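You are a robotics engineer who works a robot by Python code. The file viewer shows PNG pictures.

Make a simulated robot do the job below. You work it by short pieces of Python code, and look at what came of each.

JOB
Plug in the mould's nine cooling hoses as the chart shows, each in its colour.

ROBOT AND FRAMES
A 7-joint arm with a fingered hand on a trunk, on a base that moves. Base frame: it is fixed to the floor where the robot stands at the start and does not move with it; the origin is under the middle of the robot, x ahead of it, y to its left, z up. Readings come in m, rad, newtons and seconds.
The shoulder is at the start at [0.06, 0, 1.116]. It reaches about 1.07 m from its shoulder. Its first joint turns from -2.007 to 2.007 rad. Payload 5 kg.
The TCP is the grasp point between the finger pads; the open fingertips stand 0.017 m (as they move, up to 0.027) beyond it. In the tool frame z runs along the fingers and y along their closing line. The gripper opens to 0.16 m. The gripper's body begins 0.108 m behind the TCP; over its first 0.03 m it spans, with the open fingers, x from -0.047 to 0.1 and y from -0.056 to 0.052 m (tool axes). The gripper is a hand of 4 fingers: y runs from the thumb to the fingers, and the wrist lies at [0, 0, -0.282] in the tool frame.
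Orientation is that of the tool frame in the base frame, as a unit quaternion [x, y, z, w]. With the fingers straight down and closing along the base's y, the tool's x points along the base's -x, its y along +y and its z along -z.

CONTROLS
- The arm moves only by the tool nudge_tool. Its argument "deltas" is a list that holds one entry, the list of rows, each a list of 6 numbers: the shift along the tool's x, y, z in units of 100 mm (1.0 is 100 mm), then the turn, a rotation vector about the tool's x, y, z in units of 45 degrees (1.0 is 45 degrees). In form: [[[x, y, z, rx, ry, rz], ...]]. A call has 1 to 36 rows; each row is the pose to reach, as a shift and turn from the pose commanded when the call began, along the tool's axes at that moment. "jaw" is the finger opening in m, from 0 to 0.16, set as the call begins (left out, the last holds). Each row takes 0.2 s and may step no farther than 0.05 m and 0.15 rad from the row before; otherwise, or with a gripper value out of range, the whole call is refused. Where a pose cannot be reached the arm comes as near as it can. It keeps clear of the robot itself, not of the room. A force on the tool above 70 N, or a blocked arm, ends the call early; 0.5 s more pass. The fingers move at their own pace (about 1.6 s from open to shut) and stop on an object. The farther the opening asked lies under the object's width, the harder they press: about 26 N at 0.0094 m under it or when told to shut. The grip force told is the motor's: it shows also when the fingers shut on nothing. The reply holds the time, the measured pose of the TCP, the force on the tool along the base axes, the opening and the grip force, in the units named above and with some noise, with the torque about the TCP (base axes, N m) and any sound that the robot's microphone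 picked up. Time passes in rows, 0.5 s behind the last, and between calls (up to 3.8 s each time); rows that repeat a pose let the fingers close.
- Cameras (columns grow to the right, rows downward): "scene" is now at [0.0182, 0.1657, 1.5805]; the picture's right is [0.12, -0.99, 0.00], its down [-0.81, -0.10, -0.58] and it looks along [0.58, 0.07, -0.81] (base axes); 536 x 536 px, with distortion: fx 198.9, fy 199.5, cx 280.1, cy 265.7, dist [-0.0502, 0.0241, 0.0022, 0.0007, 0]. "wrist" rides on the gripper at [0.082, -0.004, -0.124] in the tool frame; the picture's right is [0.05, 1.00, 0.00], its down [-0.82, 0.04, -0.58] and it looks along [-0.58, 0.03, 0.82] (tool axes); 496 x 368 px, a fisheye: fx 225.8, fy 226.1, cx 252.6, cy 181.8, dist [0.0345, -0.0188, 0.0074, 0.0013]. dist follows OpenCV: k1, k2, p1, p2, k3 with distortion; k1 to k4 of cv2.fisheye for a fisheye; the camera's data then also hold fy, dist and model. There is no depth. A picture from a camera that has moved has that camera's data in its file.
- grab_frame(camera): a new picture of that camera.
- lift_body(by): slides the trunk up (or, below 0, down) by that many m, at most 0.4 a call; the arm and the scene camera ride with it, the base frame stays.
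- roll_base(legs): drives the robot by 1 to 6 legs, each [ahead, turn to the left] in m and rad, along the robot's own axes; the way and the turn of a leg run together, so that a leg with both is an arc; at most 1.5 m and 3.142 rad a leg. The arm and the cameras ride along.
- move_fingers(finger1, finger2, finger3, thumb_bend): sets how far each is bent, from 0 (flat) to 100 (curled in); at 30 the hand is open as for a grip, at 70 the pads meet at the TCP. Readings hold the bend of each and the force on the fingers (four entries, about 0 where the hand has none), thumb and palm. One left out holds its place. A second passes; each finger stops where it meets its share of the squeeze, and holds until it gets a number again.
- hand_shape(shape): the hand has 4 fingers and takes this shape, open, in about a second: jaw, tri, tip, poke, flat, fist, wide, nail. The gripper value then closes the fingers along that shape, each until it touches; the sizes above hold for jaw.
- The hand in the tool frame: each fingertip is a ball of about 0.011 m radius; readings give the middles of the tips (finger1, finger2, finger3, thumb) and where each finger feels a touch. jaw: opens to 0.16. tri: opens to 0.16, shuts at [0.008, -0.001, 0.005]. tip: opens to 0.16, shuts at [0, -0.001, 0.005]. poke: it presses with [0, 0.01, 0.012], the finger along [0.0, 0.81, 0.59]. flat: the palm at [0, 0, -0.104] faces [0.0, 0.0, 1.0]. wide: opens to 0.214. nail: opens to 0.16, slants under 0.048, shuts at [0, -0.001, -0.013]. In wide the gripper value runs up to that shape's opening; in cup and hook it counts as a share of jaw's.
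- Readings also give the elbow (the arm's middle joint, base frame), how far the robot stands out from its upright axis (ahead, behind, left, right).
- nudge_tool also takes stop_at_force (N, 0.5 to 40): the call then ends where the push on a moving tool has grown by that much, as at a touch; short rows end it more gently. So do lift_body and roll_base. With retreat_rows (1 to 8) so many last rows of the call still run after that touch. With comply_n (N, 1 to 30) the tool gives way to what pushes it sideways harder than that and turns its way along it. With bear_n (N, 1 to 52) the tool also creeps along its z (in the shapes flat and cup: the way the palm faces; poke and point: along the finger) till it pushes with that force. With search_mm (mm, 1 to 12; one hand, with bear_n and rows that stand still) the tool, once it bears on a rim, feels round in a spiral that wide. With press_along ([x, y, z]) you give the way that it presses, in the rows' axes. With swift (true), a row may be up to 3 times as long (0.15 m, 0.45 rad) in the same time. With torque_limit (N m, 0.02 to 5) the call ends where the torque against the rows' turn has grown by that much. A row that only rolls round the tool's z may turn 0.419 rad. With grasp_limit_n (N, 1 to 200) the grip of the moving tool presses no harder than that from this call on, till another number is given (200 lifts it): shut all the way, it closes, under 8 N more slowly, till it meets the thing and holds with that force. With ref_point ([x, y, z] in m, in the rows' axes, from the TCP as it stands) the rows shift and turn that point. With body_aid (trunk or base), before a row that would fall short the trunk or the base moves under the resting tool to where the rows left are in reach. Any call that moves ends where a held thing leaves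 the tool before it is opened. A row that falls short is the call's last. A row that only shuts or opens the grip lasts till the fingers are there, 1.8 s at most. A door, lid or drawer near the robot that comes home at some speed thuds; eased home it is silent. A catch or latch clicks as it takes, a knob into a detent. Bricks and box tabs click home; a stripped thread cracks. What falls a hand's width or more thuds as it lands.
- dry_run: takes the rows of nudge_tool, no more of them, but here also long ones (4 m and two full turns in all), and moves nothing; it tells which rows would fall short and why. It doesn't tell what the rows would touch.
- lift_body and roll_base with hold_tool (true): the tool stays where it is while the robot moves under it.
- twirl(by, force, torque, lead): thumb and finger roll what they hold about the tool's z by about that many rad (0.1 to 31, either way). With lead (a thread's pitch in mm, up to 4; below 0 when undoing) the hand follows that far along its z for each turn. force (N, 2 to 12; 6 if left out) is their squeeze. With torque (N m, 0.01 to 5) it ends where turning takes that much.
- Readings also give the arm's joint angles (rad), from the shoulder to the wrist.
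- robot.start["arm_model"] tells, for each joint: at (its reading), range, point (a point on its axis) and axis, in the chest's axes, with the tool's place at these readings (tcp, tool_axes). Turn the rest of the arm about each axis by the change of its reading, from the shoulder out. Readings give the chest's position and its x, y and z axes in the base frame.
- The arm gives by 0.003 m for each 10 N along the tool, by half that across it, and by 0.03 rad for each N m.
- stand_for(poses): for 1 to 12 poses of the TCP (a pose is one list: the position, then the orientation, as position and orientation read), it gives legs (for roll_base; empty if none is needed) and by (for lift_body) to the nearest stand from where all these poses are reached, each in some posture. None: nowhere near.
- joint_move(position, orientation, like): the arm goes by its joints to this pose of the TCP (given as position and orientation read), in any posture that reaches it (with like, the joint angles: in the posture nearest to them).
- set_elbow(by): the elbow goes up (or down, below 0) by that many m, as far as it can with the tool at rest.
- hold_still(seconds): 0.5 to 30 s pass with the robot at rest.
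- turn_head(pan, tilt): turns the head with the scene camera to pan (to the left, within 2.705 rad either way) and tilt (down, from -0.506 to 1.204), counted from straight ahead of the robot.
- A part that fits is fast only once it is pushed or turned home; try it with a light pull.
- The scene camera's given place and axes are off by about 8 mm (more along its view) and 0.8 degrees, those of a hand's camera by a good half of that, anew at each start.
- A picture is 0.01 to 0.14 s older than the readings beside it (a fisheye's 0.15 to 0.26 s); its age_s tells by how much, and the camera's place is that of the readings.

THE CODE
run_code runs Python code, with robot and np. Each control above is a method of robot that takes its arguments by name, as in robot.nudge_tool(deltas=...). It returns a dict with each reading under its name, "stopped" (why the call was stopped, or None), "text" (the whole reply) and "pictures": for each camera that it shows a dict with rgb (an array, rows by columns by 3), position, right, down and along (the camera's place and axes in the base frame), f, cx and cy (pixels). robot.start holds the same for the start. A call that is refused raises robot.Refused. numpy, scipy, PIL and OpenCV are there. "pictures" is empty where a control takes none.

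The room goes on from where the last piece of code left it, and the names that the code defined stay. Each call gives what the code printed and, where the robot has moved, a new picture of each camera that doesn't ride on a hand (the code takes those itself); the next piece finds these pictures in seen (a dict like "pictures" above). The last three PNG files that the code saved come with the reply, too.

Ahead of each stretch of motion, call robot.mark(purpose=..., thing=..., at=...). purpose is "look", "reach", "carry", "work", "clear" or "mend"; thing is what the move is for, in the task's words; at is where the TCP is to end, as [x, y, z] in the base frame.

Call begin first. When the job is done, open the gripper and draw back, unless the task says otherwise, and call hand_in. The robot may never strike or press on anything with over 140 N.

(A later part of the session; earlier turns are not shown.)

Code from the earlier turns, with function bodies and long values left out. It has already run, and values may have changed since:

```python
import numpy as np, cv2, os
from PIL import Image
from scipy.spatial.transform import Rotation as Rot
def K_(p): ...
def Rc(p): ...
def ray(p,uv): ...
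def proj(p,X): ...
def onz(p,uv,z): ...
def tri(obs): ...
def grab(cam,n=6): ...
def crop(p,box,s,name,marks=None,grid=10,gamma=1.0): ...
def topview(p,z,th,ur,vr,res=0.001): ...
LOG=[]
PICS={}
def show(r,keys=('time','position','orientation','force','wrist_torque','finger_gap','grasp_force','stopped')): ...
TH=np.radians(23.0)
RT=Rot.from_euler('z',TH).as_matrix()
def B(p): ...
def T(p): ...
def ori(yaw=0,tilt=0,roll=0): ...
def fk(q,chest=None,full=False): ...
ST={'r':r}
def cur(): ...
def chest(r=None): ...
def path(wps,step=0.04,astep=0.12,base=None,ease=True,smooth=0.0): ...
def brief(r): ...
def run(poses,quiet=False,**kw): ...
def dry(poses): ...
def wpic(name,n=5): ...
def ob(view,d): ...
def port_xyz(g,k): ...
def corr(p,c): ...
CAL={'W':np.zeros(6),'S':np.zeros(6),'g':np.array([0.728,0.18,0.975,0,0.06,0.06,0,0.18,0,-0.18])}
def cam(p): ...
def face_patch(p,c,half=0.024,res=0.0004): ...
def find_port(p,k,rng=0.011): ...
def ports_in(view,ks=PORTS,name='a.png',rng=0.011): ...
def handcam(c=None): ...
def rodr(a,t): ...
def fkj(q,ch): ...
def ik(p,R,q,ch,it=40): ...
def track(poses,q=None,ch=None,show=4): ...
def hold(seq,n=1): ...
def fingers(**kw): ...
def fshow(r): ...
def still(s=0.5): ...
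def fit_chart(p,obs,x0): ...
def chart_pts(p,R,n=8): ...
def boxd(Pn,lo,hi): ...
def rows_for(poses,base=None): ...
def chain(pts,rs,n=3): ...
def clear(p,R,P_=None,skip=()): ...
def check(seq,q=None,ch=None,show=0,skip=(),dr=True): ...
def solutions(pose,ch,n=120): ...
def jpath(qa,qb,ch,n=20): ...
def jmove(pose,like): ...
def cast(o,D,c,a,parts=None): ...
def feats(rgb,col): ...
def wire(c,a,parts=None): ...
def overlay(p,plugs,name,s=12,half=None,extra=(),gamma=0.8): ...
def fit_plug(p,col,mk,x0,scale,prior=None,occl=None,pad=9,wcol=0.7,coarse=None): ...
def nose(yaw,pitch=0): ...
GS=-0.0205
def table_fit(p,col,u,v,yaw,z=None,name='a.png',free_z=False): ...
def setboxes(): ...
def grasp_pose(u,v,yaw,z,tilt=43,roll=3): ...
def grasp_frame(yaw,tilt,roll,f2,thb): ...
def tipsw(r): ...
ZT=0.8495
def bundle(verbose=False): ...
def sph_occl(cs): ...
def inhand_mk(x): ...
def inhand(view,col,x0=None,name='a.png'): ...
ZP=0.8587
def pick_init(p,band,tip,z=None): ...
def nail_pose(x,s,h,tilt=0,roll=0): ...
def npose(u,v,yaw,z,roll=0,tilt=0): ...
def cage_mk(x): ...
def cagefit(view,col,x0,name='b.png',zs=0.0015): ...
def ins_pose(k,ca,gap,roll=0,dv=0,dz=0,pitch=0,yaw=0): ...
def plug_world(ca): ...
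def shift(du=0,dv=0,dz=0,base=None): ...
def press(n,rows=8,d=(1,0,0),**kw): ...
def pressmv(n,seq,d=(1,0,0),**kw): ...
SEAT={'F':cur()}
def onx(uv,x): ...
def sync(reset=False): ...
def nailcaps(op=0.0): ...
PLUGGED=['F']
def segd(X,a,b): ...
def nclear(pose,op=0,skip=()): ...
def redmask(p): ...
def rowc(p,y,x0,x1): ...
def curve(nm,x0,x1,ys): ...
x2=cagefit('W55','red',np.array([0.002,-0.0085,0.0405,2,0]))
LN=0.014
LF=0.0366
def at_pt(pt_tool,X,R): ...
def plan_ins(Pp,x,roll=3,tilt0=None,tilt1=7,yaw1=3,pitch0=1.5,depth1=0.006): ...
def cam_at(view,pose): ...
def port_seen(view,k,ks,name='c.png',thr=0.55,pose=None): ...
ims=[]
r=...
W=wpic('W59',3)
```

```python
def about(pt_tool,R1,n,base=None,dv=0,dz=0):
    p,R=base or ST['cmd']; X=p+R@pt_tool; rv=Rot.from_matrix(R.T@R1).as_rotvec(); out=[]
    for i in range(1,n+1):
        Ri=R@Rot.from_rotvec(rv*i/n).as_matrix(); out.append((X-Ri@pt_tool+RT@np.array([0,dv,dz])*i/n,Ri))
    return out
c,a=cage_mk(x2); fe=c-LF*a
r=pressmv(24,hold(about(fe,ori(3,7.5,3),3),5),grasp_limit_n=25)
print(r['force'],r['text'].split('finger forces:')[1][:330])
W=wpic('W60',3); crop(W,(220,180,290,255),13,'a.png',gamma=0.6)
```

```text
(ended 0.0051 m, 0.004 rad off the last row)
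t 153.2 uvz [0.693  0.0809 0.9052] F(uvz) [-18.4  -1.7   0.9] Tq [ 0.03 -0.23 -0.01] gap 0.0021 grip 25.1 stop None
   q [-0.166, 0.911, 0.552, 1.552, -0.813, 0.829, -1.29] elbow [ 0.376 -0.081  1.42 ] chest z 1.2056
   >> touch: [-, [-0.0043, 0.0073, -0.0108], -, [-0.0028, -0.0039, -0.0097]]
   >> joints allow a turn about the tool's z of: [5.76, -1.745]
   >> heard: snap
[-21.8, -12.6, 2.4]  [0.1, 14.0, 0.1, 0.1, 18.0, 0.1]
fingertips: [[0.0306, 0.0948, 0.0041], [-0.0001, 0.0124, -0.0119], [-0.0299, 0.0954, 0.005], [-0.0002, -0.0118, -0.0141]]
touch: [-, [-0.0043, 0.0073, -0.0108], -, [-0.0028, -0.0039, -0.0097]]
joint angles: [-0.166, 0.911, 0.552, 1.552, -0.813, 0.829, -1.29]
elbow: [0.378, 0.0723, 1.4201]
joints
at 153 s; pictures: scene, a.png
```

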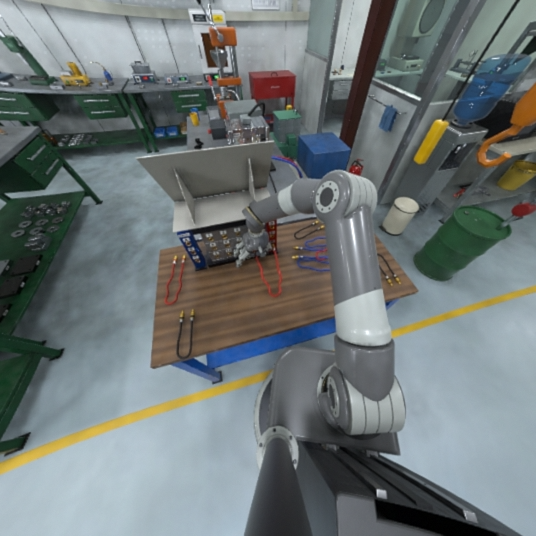

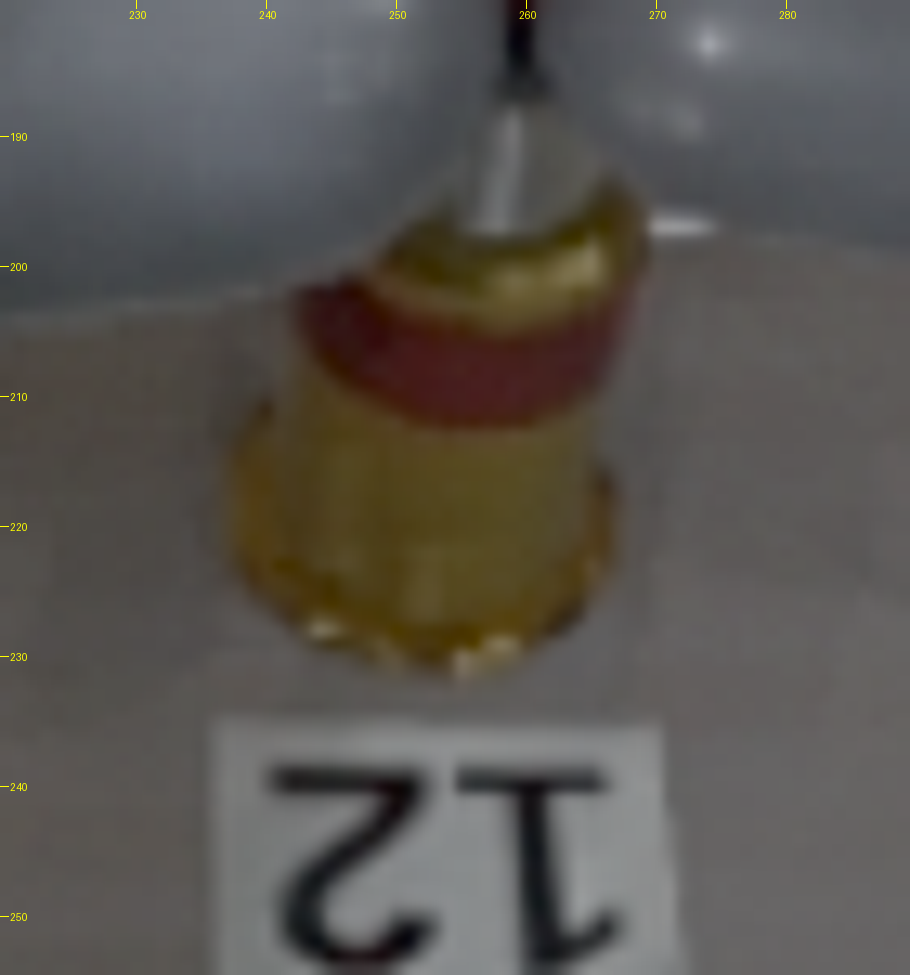

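```python
SEAT['12']=cur(); PLUGGED.append('12')
p_,R_=cur(); print(R_.T@(port_xyz(CAL['g'],'12')-p_))
ims=[]
for nm in ['W24','W26','W28','W29','W30','W31','W32','W33','W34']:
    p=PICS[nm]; tv=topview(cam(p),ZT+0.005,TH,(0.32,0.76),(-0.35,0.2),0.0012)
    tv=np.array(tv).astype(np.uint8).copy()
    cv2.putText(tv,nm+' '+str(np.round(T(p['tool'][0]),3)),(5,20),cv2.FONT_HERSHEY_SIMPLEX,0.5,(255,255,0),1)
    ims.append(tv)
Image.fromarray(np.vstack([np.hstack(ims[i:i+3]) for i in (0,3,6)])).save('a.png')
for l in LOG[-42:-20]:
    L=l.split('\n'); print(L[0],L[1],[x for x in L if x.startswith('finger_gap')])
```

```text
[-0.0407  0.0012 -0.0038]
time: 69.5 position: [0.5313, -0.0253, 0.8696] ['finger_gap: 0.1259']
time: 70.8 position: [0.5312, -0.0257, 0.8698] ['finger_gap: 0.1267']
time: 71.9 position: [0.532, -0.0256, 0.8712] ['finger_gap: 0.1204']
time: 73.1 position: [0.5322, -0.0272, 0.8837] ['finger_gap: 0.1158']
time: 74.4 position: [0.5321, -0.0272, 0.8834] ['finger_gap: 0.1425']
time: 75.6 position: [0.5256, -0.0357, 0.8736] ['finger_gap: 0.1431']
time: 77.0 position: [0.5265, -0.0369, 0.8706] ['finger_gap: 0.1434']
time: 77.8 position: [0.5263, -0.0332, 0.8689] ['finger_gap: 0.1461']
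time: 79.0 position: [0.5255, -0.0348, 0.8704] ['finger_gap: 0.1348']
time: 80.2 position: [0.5269, -0.0361, 0.8911] ['finger_gap: 0.1368']
time: 82.8 position: [0.5174, 0.1431, 0.9356] ['finger_gap: 0.1329']
time: 85.0 position: [0.5179, 0.1445, 0.966] ['finger_gap: 0.0879']
time: 89.5 position: [0.5158, 0.1084, 0.9243] ['finger_gap: 0.0198']
time: 90.7 position: [0.5117, 0.1086, 0.8538] ['finger_gap: 0.0198']
time: 92.0 position: [0.5133, 0.1069, 0.8489] ['finger_gap: 0.0198']
time: 94.5 position: [0.5111, 0.1069, 0.8504] ['finger_gap: 0.0007']
time: 97.6 position: [0.5482, 0.2083, 0.8549] ['finger_gap: 0.0012']
time: 99.4 position: [0.601, 0.2417, 0.9106] ['finger_gap: 0.0002']
time: 105.3 position: [0.6161, 0.2506, 0.9105] ['finger_gap: 0.0002']
time: 106.0 position: [0.6176, 0.2492, 0.906] ['finger_gap: 0.0002']
time: 107.9 position: [0.6249, 0.2518, 0.9049] ['finger_gap: 0.0002']
time: 109.8 position: [0.6282, 0.2555, 0.9007] ['finger_gap: 0.0002']
at 153 s; pictures: a.png
```

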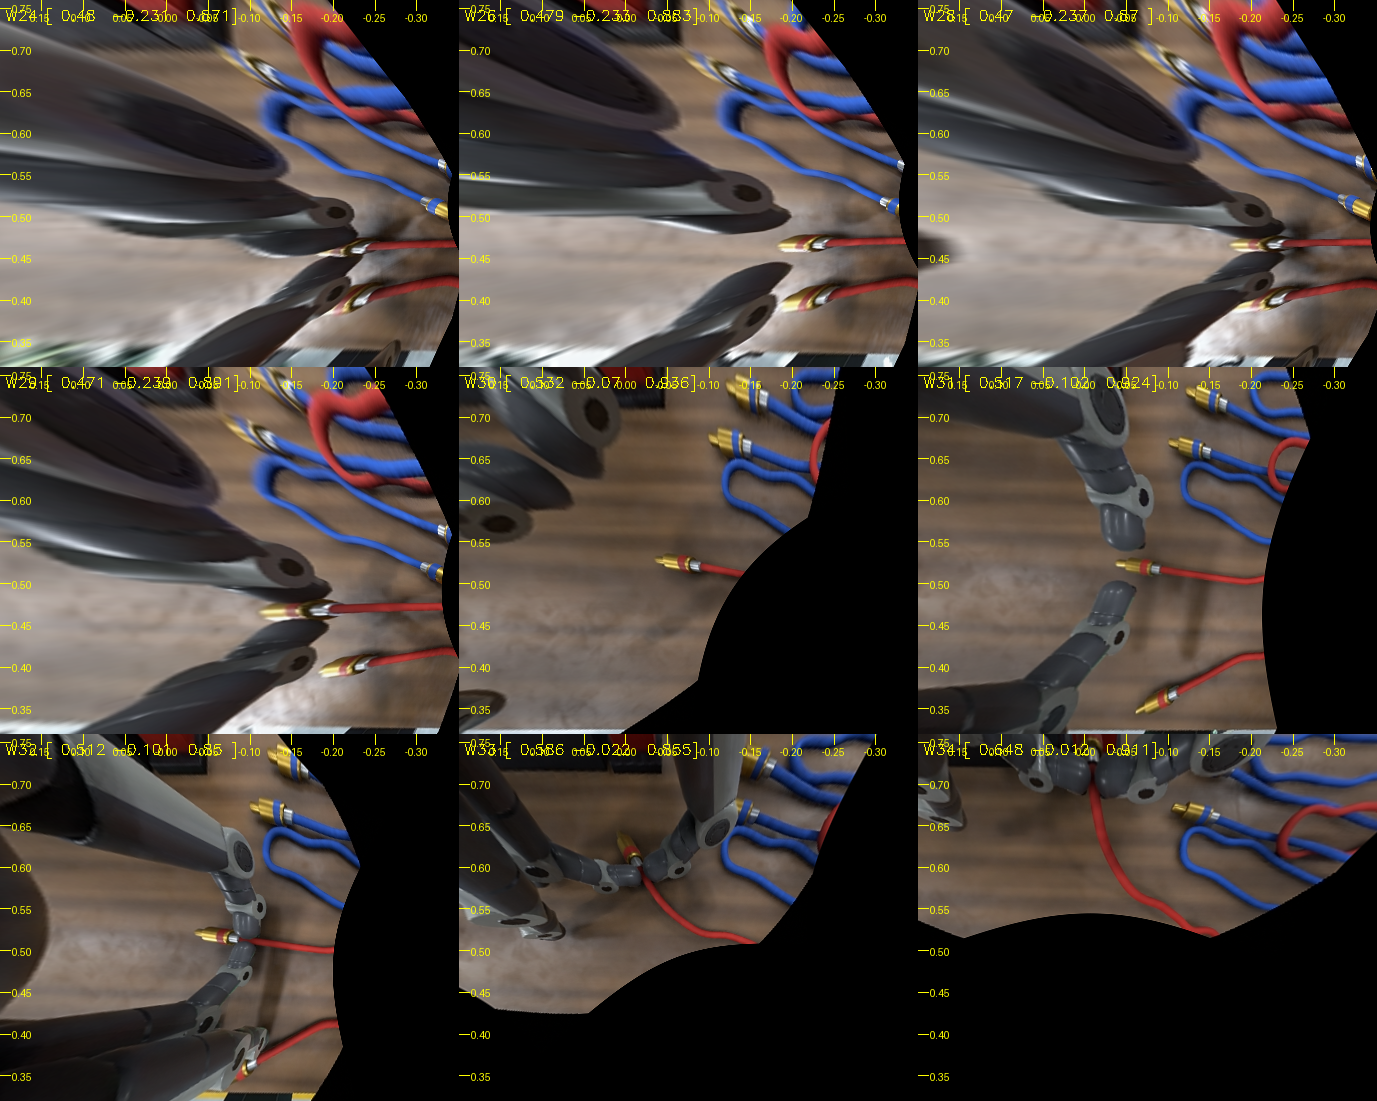

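```python
for nm in PICS:
    p=PICS[nm]
    if nm[0]=='W' and int(nm[1:])<20: print(nm,T(np.array(p['position'])).round(2),(RT.T@np.array(p['along'])).round(2))
ims=[]
for nm in ['W0','W1','W2','W8','W9','W10']:
    p=PICS[nm]; im=p['rgb'].astype(np.uint8).copy(); cv2.putText(im,nm,(5,20),cv2.FONT_HERSHEY_SIMPLEX,0.6,(255,255,0),1); ims.append(im)
Image.fromarray(np.vstack([np.hstack(ims[i:i+3]) for i in (0,3)])).save('a.png')
tv=topview(cam(PICS['S3']),ZT+0.005,TH,(0.3,0.95),(-0.65,0.6),0.001); Image.fromarray(np.array(tv).astype(np.uint8)).save('b.png')
```

```text
W0 [ 0.23 -0.42  1.47] [ 0.54 -0.2  -0.82]
W1 [ 0.23 -0.42  1.47] [ 0.54 -0.2  -0.82]
W2 [ 0.23 -0.42  1.47] [ 0.54 -0.2  -0.82]
W3 [ 0.23 -0.42  1.47] [ 0.54 -0.2  -0.82]
W4 [ 0.52 -0.24  1.22] [ 0.58  0.02 -0.82]
W5 [0.53 0.12 1.31] [ 0.68  0.02 -0.73]
W6 [0.51 0.15 1.23] [ 0.56 -0.15 -0.81]
W7 [0.47 0.15 1.23] [ 0.56 -0.15 -0.81]
W8 [0.59 0.19 1.21] [-0.45 -0.52 -0.72]
W9 [0.59 0.19 1.21] [-0.45 -0.52 -0.72]
W10 [0.55 0.2  1.37] [-0.34 -0.55 -0.76]
W11 [0.71 0.09 1.51] [ 0.45  0.58 -0.68]
W12 [0.7  0.09 1.48] [ 0.49  0.57 -0.66]
W13 [0.7  0.09 1.48] [ 0.48  0.58 -0.66]
W14 [ 0.47 -0.39  0.98] [-0.07  0.98 -0.2 ]
W15 [ 0.48 -0.38  0.91] [-0.11  0.97 -0.2 ]
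W16 [ 0.48 -0.38  0.91] [-0.11  0.97 -0.2 ]
W17 [ 0.48 -0.38  0.92] [-0.11  0.97 -0.2 ]
W18 [ 0.48 -0.38  0.93] [-0.11  0.97 -0.2 ]
W19 [ 0.48 -0.38  0.93] [-0.11  0.97 -0.2 ]
at 153 s; pictures: a.png, b.png
```

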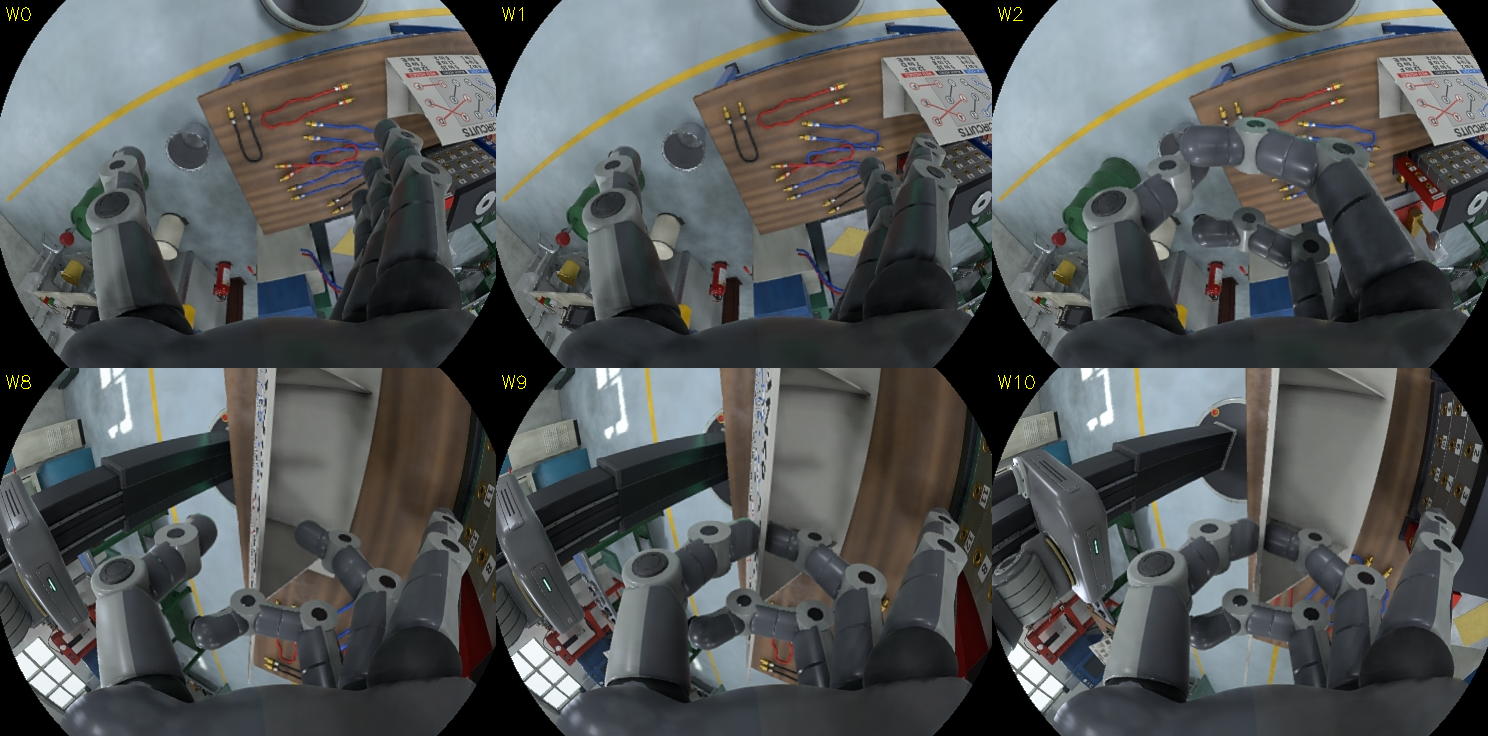

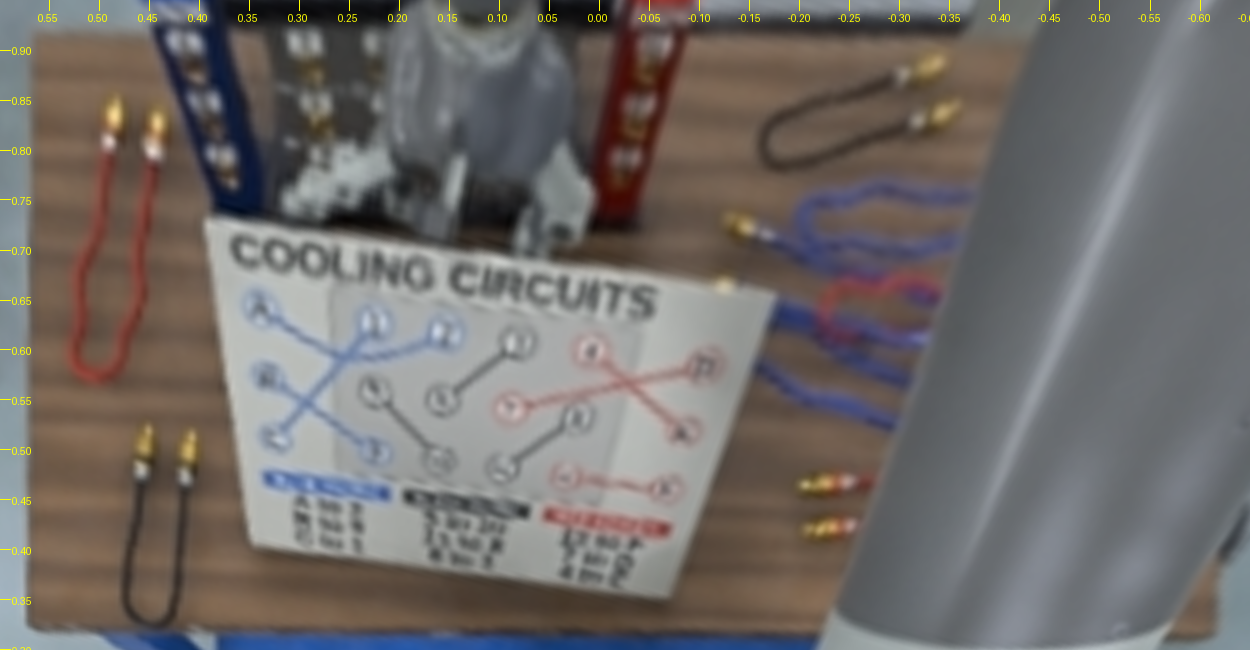

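```python
tv=topview(cam(PICS['W1']),ZT+0.005,TH,(0.33,0.93),(-0.62,-0.08),0.0006); Image.fromarray(np.array(tv).astype(np.uint8)).save('a.png')
tv=topview(cam(PICS['W4']),ZT+0.005,TH,(0.33,0.93),(-0.62,-0.08),0.0006); Image.fromarray(np.array(tv).astype(np.uint8)).save('b.png')
```

```text
at 153 s; pictures: a.png, b.png
```

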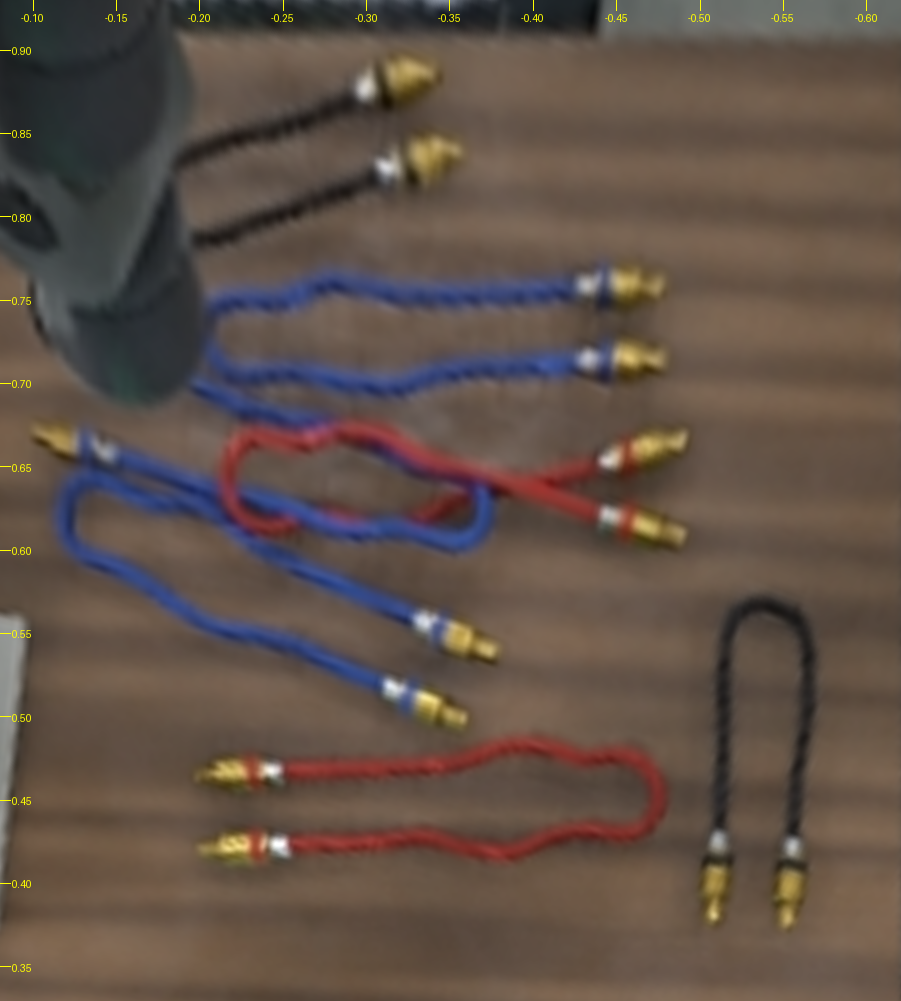

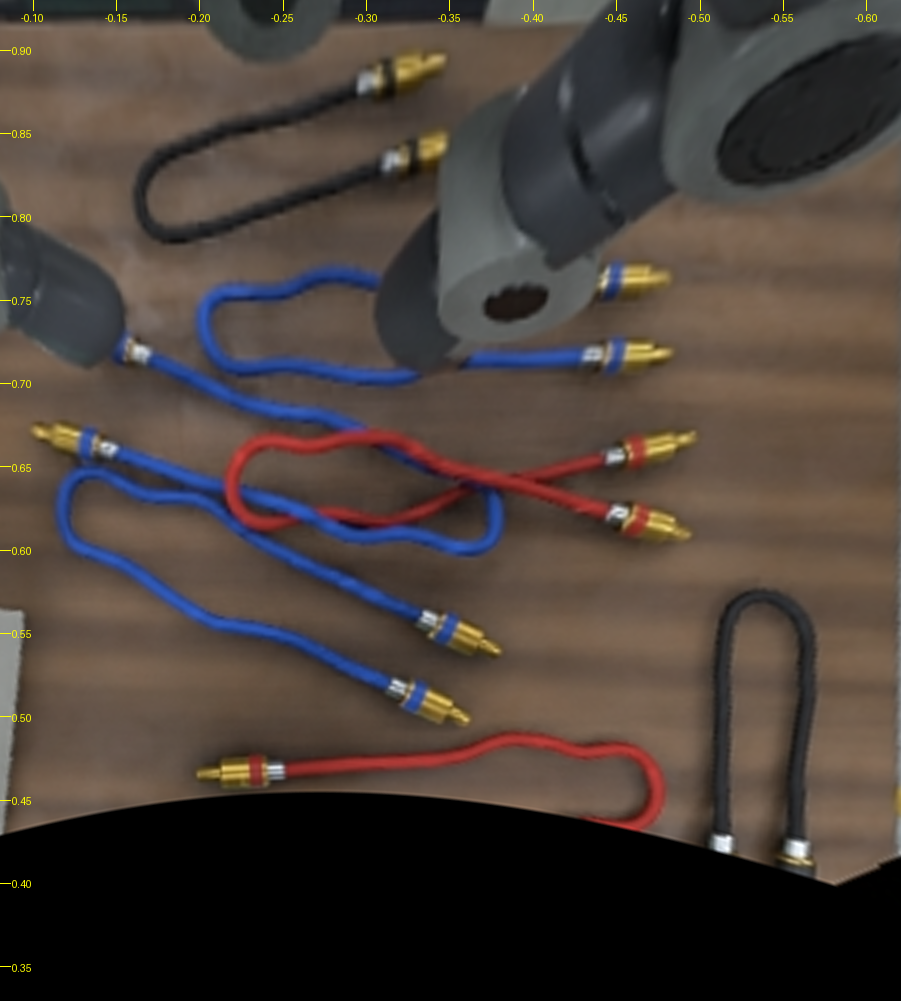

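```python
def unload(k):
    F=-(RT.T@np.array(ST['r']['force']))[0]
    d=0.00051*(F+3.5)
    robot.mark(purpose='work',thing='light pull on the plug in port '+k,at=[float(x) for x in shift(-0.001,0,0)[0]])
    r=run([shift(-d*0.4),shift(-d*0.8),shift(-d)],quiet=True)
    Fu=RT.T@np.array(r['force'])
    print('pull',Fu,'tcp',T(cur()[0]))
    ST['cmd']=cur(); ST['cmd']=shift(*(-0.0005*Fu*np.array([1,0.4,0.5]))); ST['n']=0
    return Fu[0]
def worst(seq,op,skip=()):
    return min((list(nclear(s_,op,skip=skip).items())[0]+(i,) for i,s_ in enumerate(seq)),key=lambda kv:kv[1][0])
unload('12')
hv=npose(0.452,0.455,-15,ZT+0.0125+0.075,roll=3,tilt=0)
up=shift(-0.008,0.004,0.03)
seq=hold([ST['cmd']],0)+hold(path([up,(B([0.62,0.18,0.95]),ori(-3,4,3)),hv],step=0.045,smooth=1.0))
print(worst(seq,1,skip=('12',))); check(seq)
robot.mark(purpose='reach',thing='black hose',at=[float(x) for x in hv[0]])
r=run(seq,jaw=0.02)
print(sync(True))
W=wpic('W61',3)
Image.fromarray(W['rgb'].astype(np.uint8)).resize((1240,920),Image.LANCZOS).save('a.png')
S_=grab('scene'); crop(S_,(140,190,330,380),5,'b.png')
```

```text
pull [ 2.8926 -1.1192 -1.    ] tcp [0.6913 0.0809 0.9064]
('top', (0.0107, 'body0'), 1)
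rows 14 ik err 0.000 limit margin 0.85 max dq 0.10 min clear (0.0051, 'mould', 'f3') row 0 end (0.0573, 'table', 'th') q [-0.91  0.86  0.52  1.56 -0.76  0.95 -0.34] elbow [0.32 0.15 1.43]
  dry: every row is in reach
t 158.1 uvz [0.45   0.4559 0.9241] F(uvz) [-0.7  0.2 -0.5] Tq [ 0.02  0.   -0.01] gap 0.0204 grip 0.1 stop None
   q [-0.923, 0.848, 0.504, 1.571, -0.747, 0.934, -0.342] elbow [0.316 0.147 1.439] chest z 1.2074
   >> joints allow a turn about the tool's z of: [4.363, -2.793]
[-0.0025 -0.0011  0.    ]
at 158 s; pictures: scene, a.png, b.png
```

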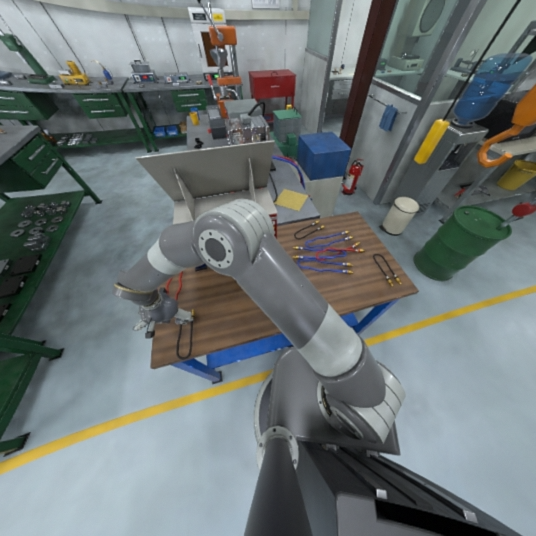

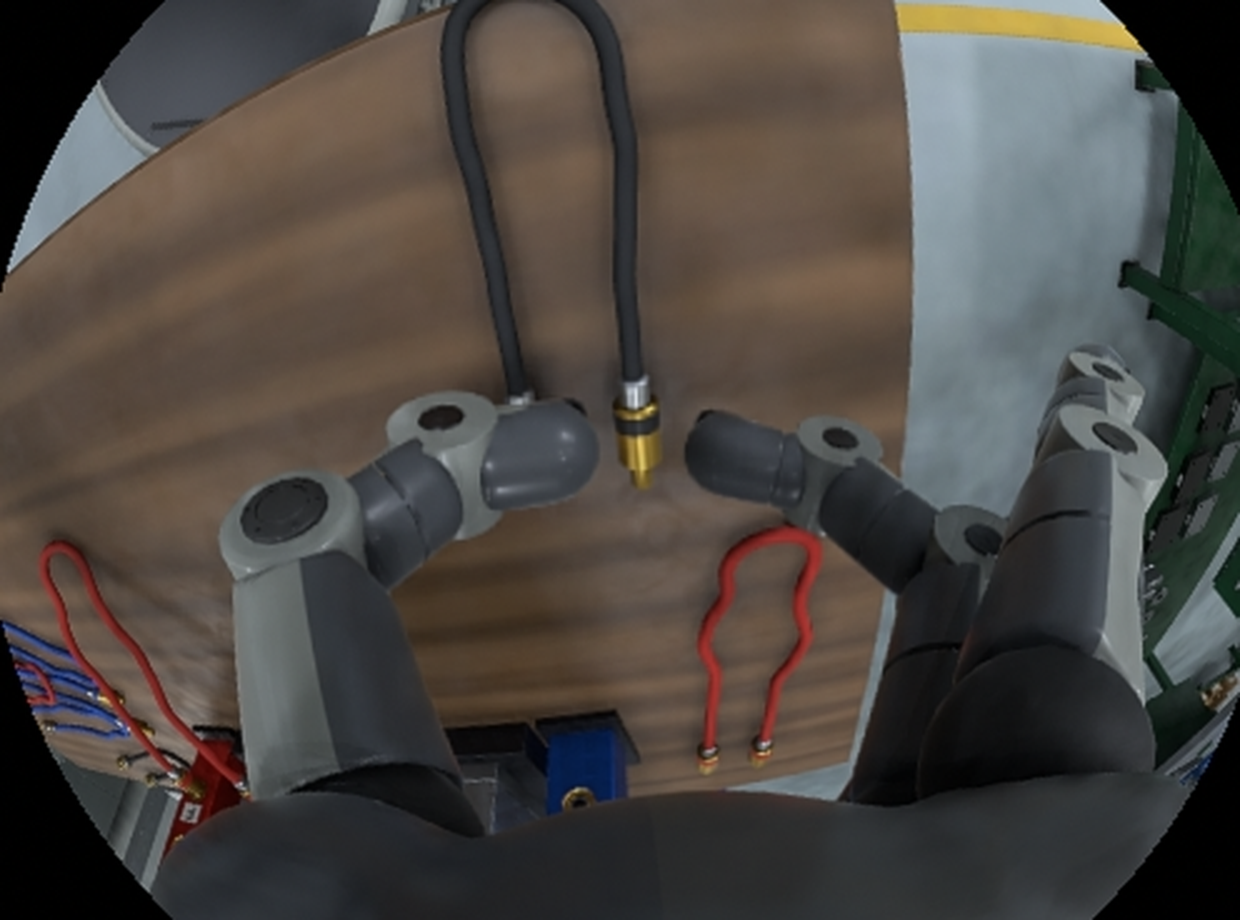

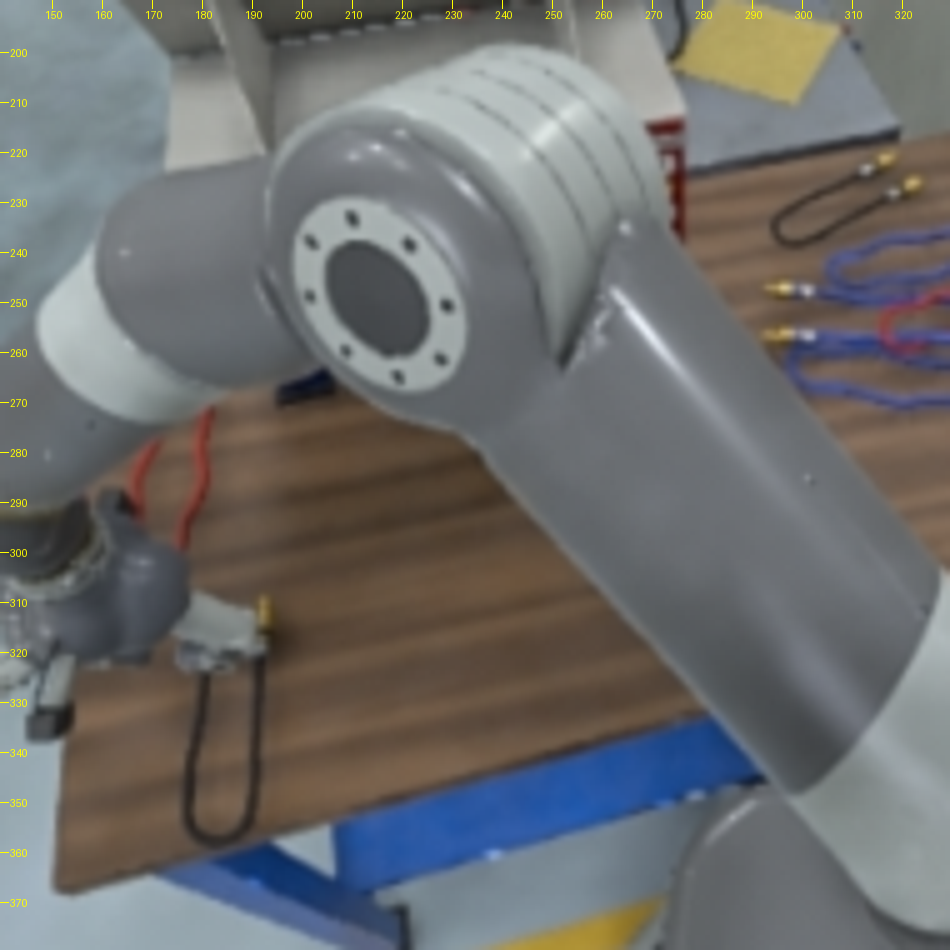

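```python
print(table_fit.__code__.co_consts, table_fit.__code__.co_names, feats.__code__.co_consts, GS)
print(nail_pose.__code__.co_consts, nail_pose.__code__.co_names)
i0=pick_init(W,(637/2.5,420/2.5),(642/2.5,485/2.5)); print(i0)
xk=table_fit(W,'black',*i0); print(xk)
xk2=table_fit(W,'black',*i0,name='b.png',free_z=True); print(xk2)
c_=cam(W)
print('neighbour ferrule end',T(onz(c_,np.array([519,393])/2.5,ZP+0.003)),'own',T(onz(c_,np.array([635,379])/2.5,ZP+0.003)))
```

```text
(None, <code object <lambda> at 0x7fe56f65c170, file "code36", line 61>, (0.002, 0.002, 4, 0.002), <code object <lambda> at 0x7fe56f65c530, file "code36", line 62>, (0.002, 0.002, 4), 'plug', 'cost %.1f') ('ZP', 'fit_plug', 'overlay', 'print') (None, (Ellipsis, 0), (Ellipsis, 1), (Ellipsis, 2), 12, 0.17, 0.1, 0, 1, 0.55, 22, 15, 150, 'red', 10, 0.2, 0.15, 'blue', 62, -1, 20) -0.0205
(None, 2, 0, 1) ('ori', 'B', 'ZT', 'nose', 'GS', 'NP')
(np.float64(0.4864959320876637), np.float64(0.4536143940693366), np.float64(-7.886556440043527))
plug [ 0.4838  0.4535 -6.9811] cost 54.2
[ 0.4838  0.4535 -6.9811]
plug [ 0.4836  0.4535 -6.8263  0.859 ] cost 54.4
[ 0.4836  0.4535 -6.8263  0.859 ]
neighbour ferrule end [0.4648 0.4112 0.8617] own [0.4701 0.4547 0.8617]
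at 158 s; pictures: a.png, b.png
```

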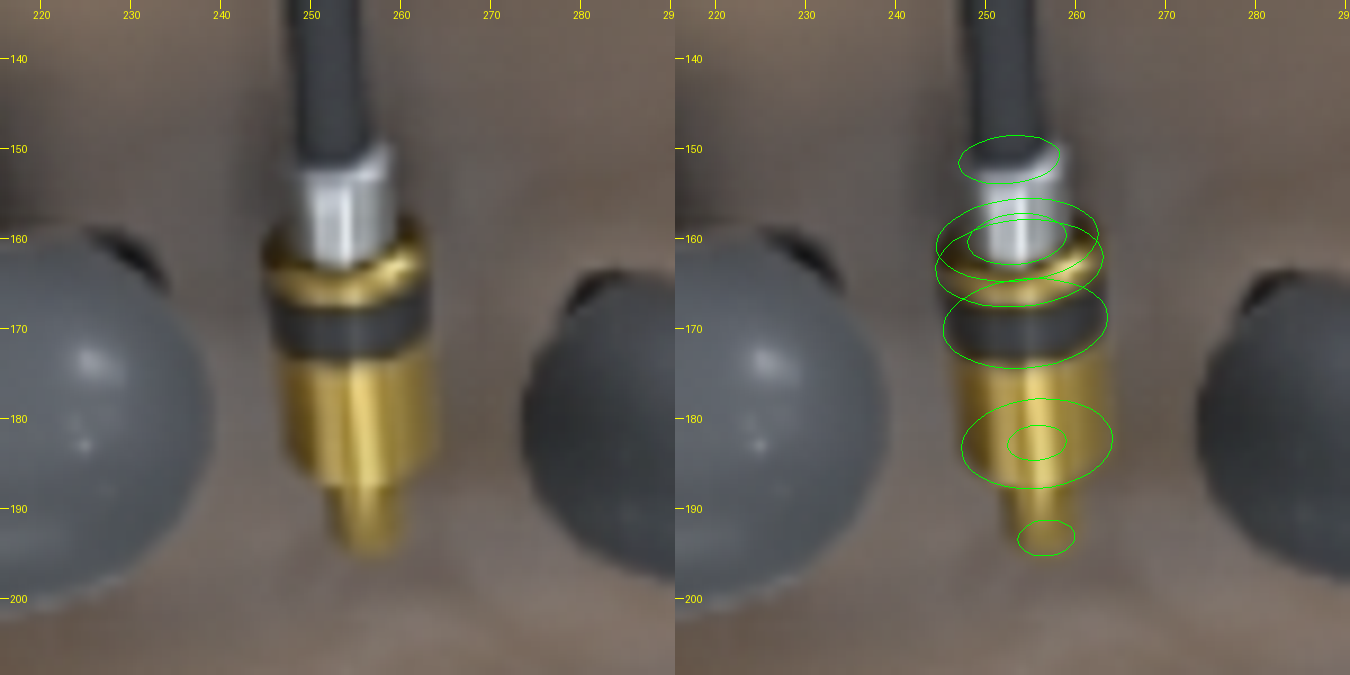

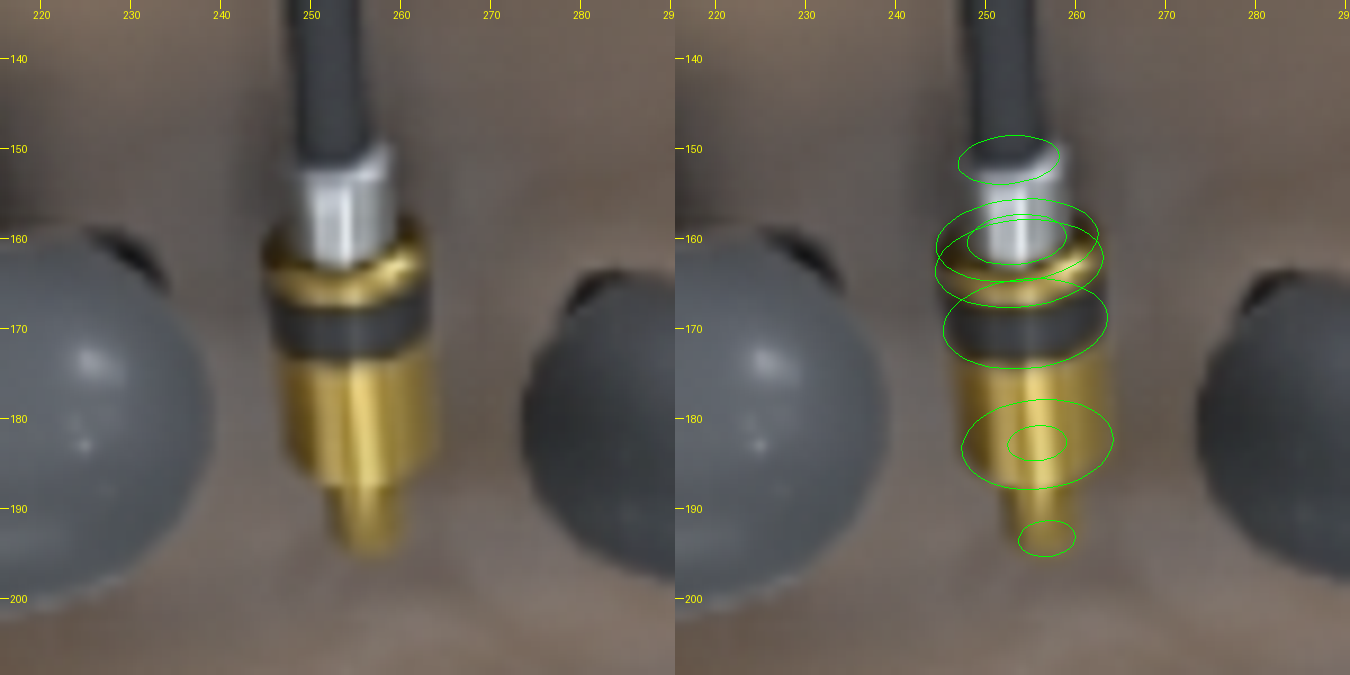

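```python
def ferrule_pose(x,hyaw,s=-0.038,h=0.0128,roll=3,tilt=0):
    a=np.radians(x[2]); u_=x[0]+(s-GS)*np.cos(a); v_=x[1]+(s-GS)*np.sin(a)
    return npose(u_,v_,hyaw,ZT+h,roll=roll,tilt=tilt)
def ff(r): 
    t=r['text']; g=lambda k:[l for l in t.split('\n') if l.startswith(k)]
    print('  ',RT.T@np.array(r['force']),g('finger forces'),g('touch'),g('heard'))
def pick(g,thing,nm,over=0.025,grip=20,bear=3):
    robot.mark(purpose='reach',thing=thing,at=[float(x) for x in g[0]])
    r=run(path([shift(0,0,over,base=g),shift(0,0,0.006,base=g),g],step=0.022)); ff(r)
    Fz=r['force'][2]
    if Fz>6: print('blocked'); W=wpic(nm,2); return W
    r=run(hold([ST['cmd']],1),jaw=0.0,bear_n=bear,grasp_limit_n=grip); ff(r)
    ST['cmd']=shift(0,0,-0.0003*r['force'][2]); ST['n']=0
    W=wpic(nm,2); return W
g=ferrule_pose(xk,-21); print(T(g[0]))
W=pick(g,'black hose plug','W62')
crop(W,(150,100,360,270),5,'a.png',gamma=0.7)
```

```text
[0.4671 0.4575 0.8494]
t 159.5 uvz [0.4677 0.4584 0.851 ] F(uvz) [-1.2  0.7 10.3] Tq [-0.46  0.11 -0.05] gap 0.0203 grip 0.1 stop None
   q [-0.962, 0.991, 0.436, 1.489, -0.747, 0.857, -0.229] elbow [0.336 0.172 1.389] chest z 1.2066
   >> joints allow a turn about the tool's z of: [4.363, -2.967]
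   [-1.2106  0.7311 10.3   ] ['finger forces: [0.0, 0.1, 0.1, 0.1, 0.1, 0.0]'] [] []
blocked
at 160 s; pictures: scene, a.png
```

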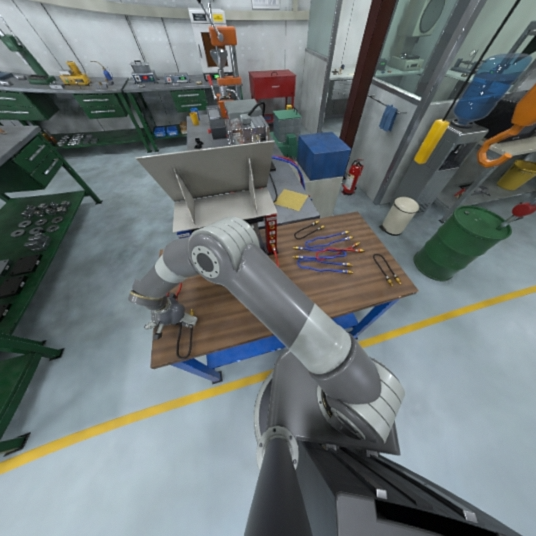

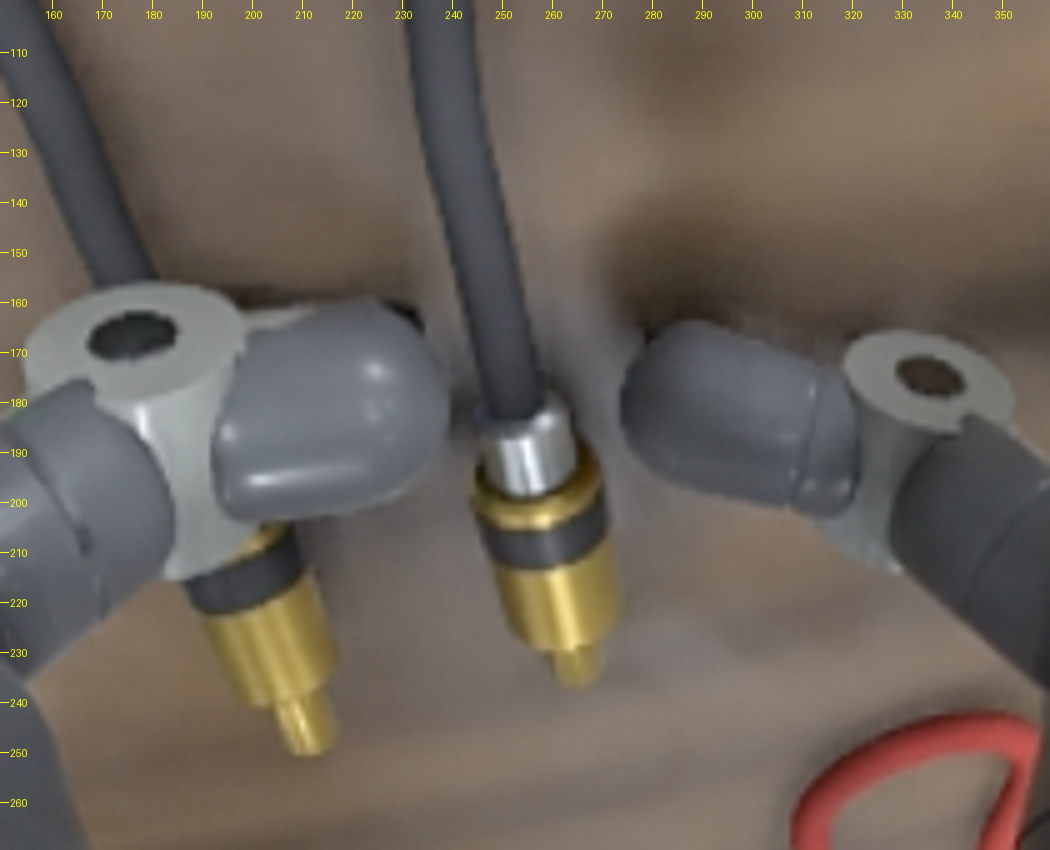

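```python
g2=ferrule_pose(xk,-21,roll=1,h=0.0135)
r=run(hold([g2],1),jaw=0.0,grasp_limit_n=20); ff(r)
W=wpic('W63',2)
crop(W,(150,100,360,270),5,'a.png',gamma=0.7)
```

```text
t 160.4 uvz [0.4672 0.456  0.8517] F(uvz) [-2.6 -2.2  7.7] Tq [-0.27  0.09  0.02] gap 0.0063 grip 2.8 stop None
   q [-0.965, 1.011, 0.449, 1.456, -0.785, 0.925, -0.236] elbow [0.339 0.176 1.385] chest z 1.2065
   >> touch: [-, [-0.0042, 0.003, -0.009], -, -]
   >> joints allow a turn about the tool's z of: [4.189, -2.967]
   [-2.553  -2.1754  7.7   ] ['finger forces: [0.0, 1.1, 0.0, 0.0, 0.0, 0.0]'] ['touch: [-, [-0.0042, 0.003, -0.009], -, -]'] []
at 161 s; pictures: scene, a.png
```

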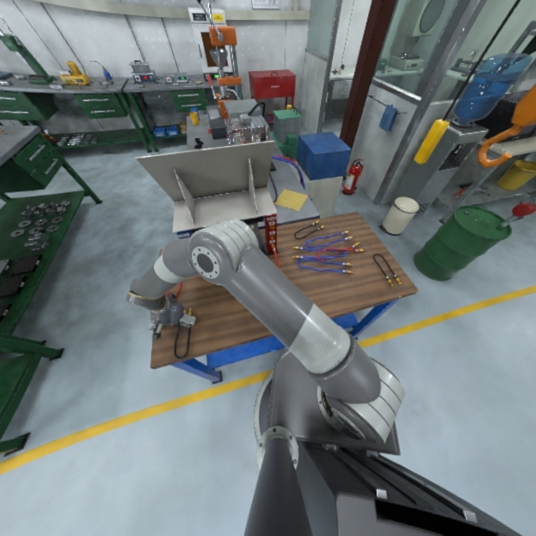

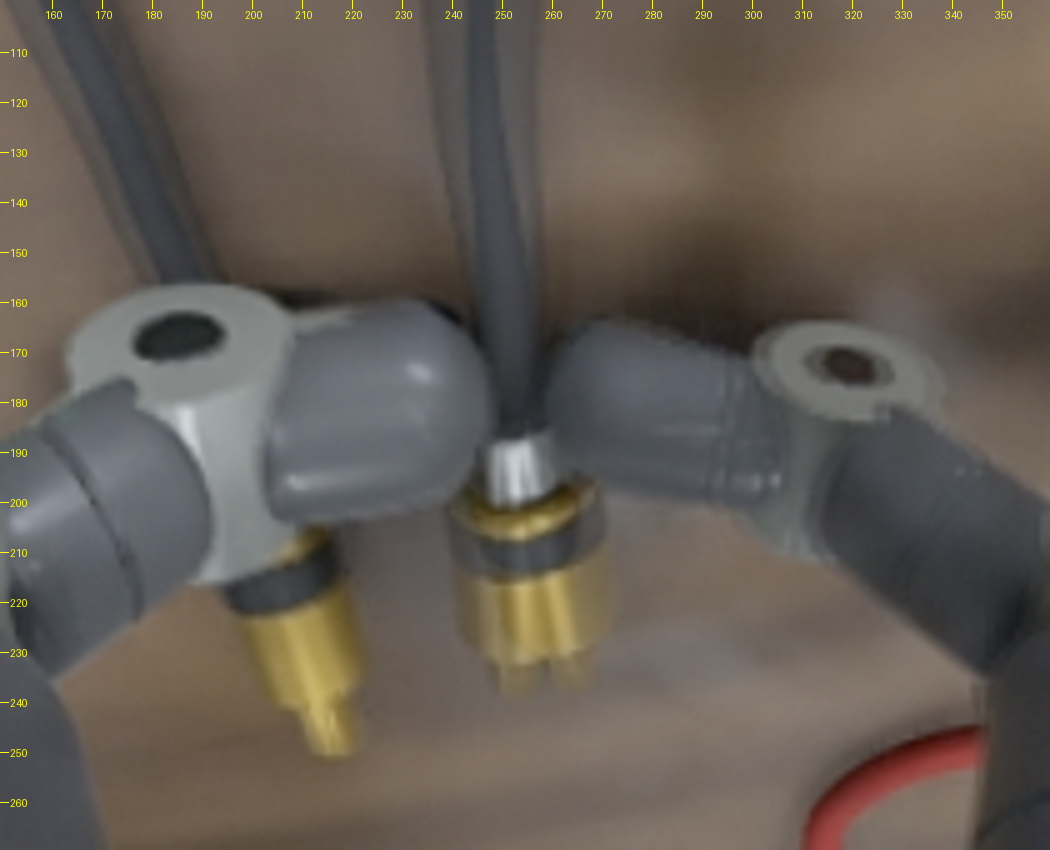

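```python
r=run([shift(0,0,0.004),shift(0.002,0,0.012)]); ff(r)
def prepose(k,gap=0.014,yaw=0,tilt=4,roll=3,along=0.0405):
    Pk=T(port_xyz(CAL['g'],k)); R=ori(yaw,tilt,roll)
    return at_pt(np.array([-along-LN,0,-0.0075]),Pk-np.array([gap,0,0]),R)
pre=prepose('11'); print(T(pre[0]))
robot.mark(purpose='carry',thing='black hose plug to port 11',at=[float(x) for x in pre[0]])
if r['grasp_force']>5:
    seq=hold(path([(B([0.50,0.44,0.895]),ori(-21,2,3)),(B([0.585,0.36,0.905]),ori(-25,3,3)),(B([0.635,0.23,0.905]),ori(-12,4,3)),shift(-0.01,0.015,0,base=pre),pre],step=0.035,smooth=1.0))
    print(worst(seq,0)); check(seq)
    r=run(seq); ff(r)
    print(sync(True))
    W=wpic('W64',1)
    Image.fromarray(W['rgb'].astype(np.uint8)).resize((1240,920),Image.LANCZOS).save('a.png')
    S_=grab('scene',1); crop(S_,(140,190,330,380),5,'b.png')
```

```text
t 162.6 uvz [0.4703 0.4567 0.86  ] F(uvz) [-0.5  0.3 -1.5] Tq [ 0.06 -0.04  0.  ] gap 0.0004 grip 19.5 stop None
   q [-0.955, 0.993, 0.457, 1.464, -0.78, 0.923, -0.243] elbow [0.339 0.171 1.39 ] chest z 1.2066
   >> touch: [-, [-0.0065, 0.0024, -0.0093], [-0.0299, 0.1005, 0.0117], [-0.0054, -0.0079, -0.0118]]
   >> joints allow a turn about the tool's z of: [4.189, -2.793]
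   [-0.5132  0.3265 -1.5   ] ['finger forces: [0.1, 3.9, 0.4, 0.1, 3.4, 0.0]'] ['touch: [-, [-0.0065, 0.0024, -0.0093], [-0.0299, 0.1005, 0.0117], [-0.0054, -0.0079, -0.0118]]'] []
[0.6651 0.1446 0.903 ]
('hose12', (0.0031, 'th1'), 12)
rows 14 ik err 0.000 limit margin 0.98 max dq 0.14 min clear (0.0054, 'table', 'th') row 0 end (0.0216, 'top', 'body') q [-0.28  0.9   0.55  1.56 -0.81  0.88 -1.15] elbow [ 0.38 -0.04  1.42]
  dry: every row is in reach
t 165.7 uvz [0.6646 0.1454 0.9009] F(uvz) [ 0.2 -0.4 -0.5] Tq [ 0.01 -0.04  0.04] gap 0.0001 grip 19.9 stop None
   q [-0.291, 0.904, 0.532, 1.555, -0.799, 0.883, -1.161] elbow [ 0.382 -0.037  1.422] chest z 1.2067
   >> touch: [-, [-0.0058, 0.0023, -0.0074], -, [-0.0074, -0.0062, -0.0118]]
   >> joints allow a turn about the tool's z of: [5.585, -1.92]
   [ 0.1589 -0.3934 -0.5   ] ['finger forces: [0.0, 4.2, 0.0, 0.0, 3.5, 0.0]'] ['touch: [-, [-0.0058, 0.0023, -0.0074], -, [-0.0074, -0.0062, -0.0118]]'] []
[-0.0005  0.0007 -0.0021]
at 166 s; pictures: scene, a.png, b.png
```

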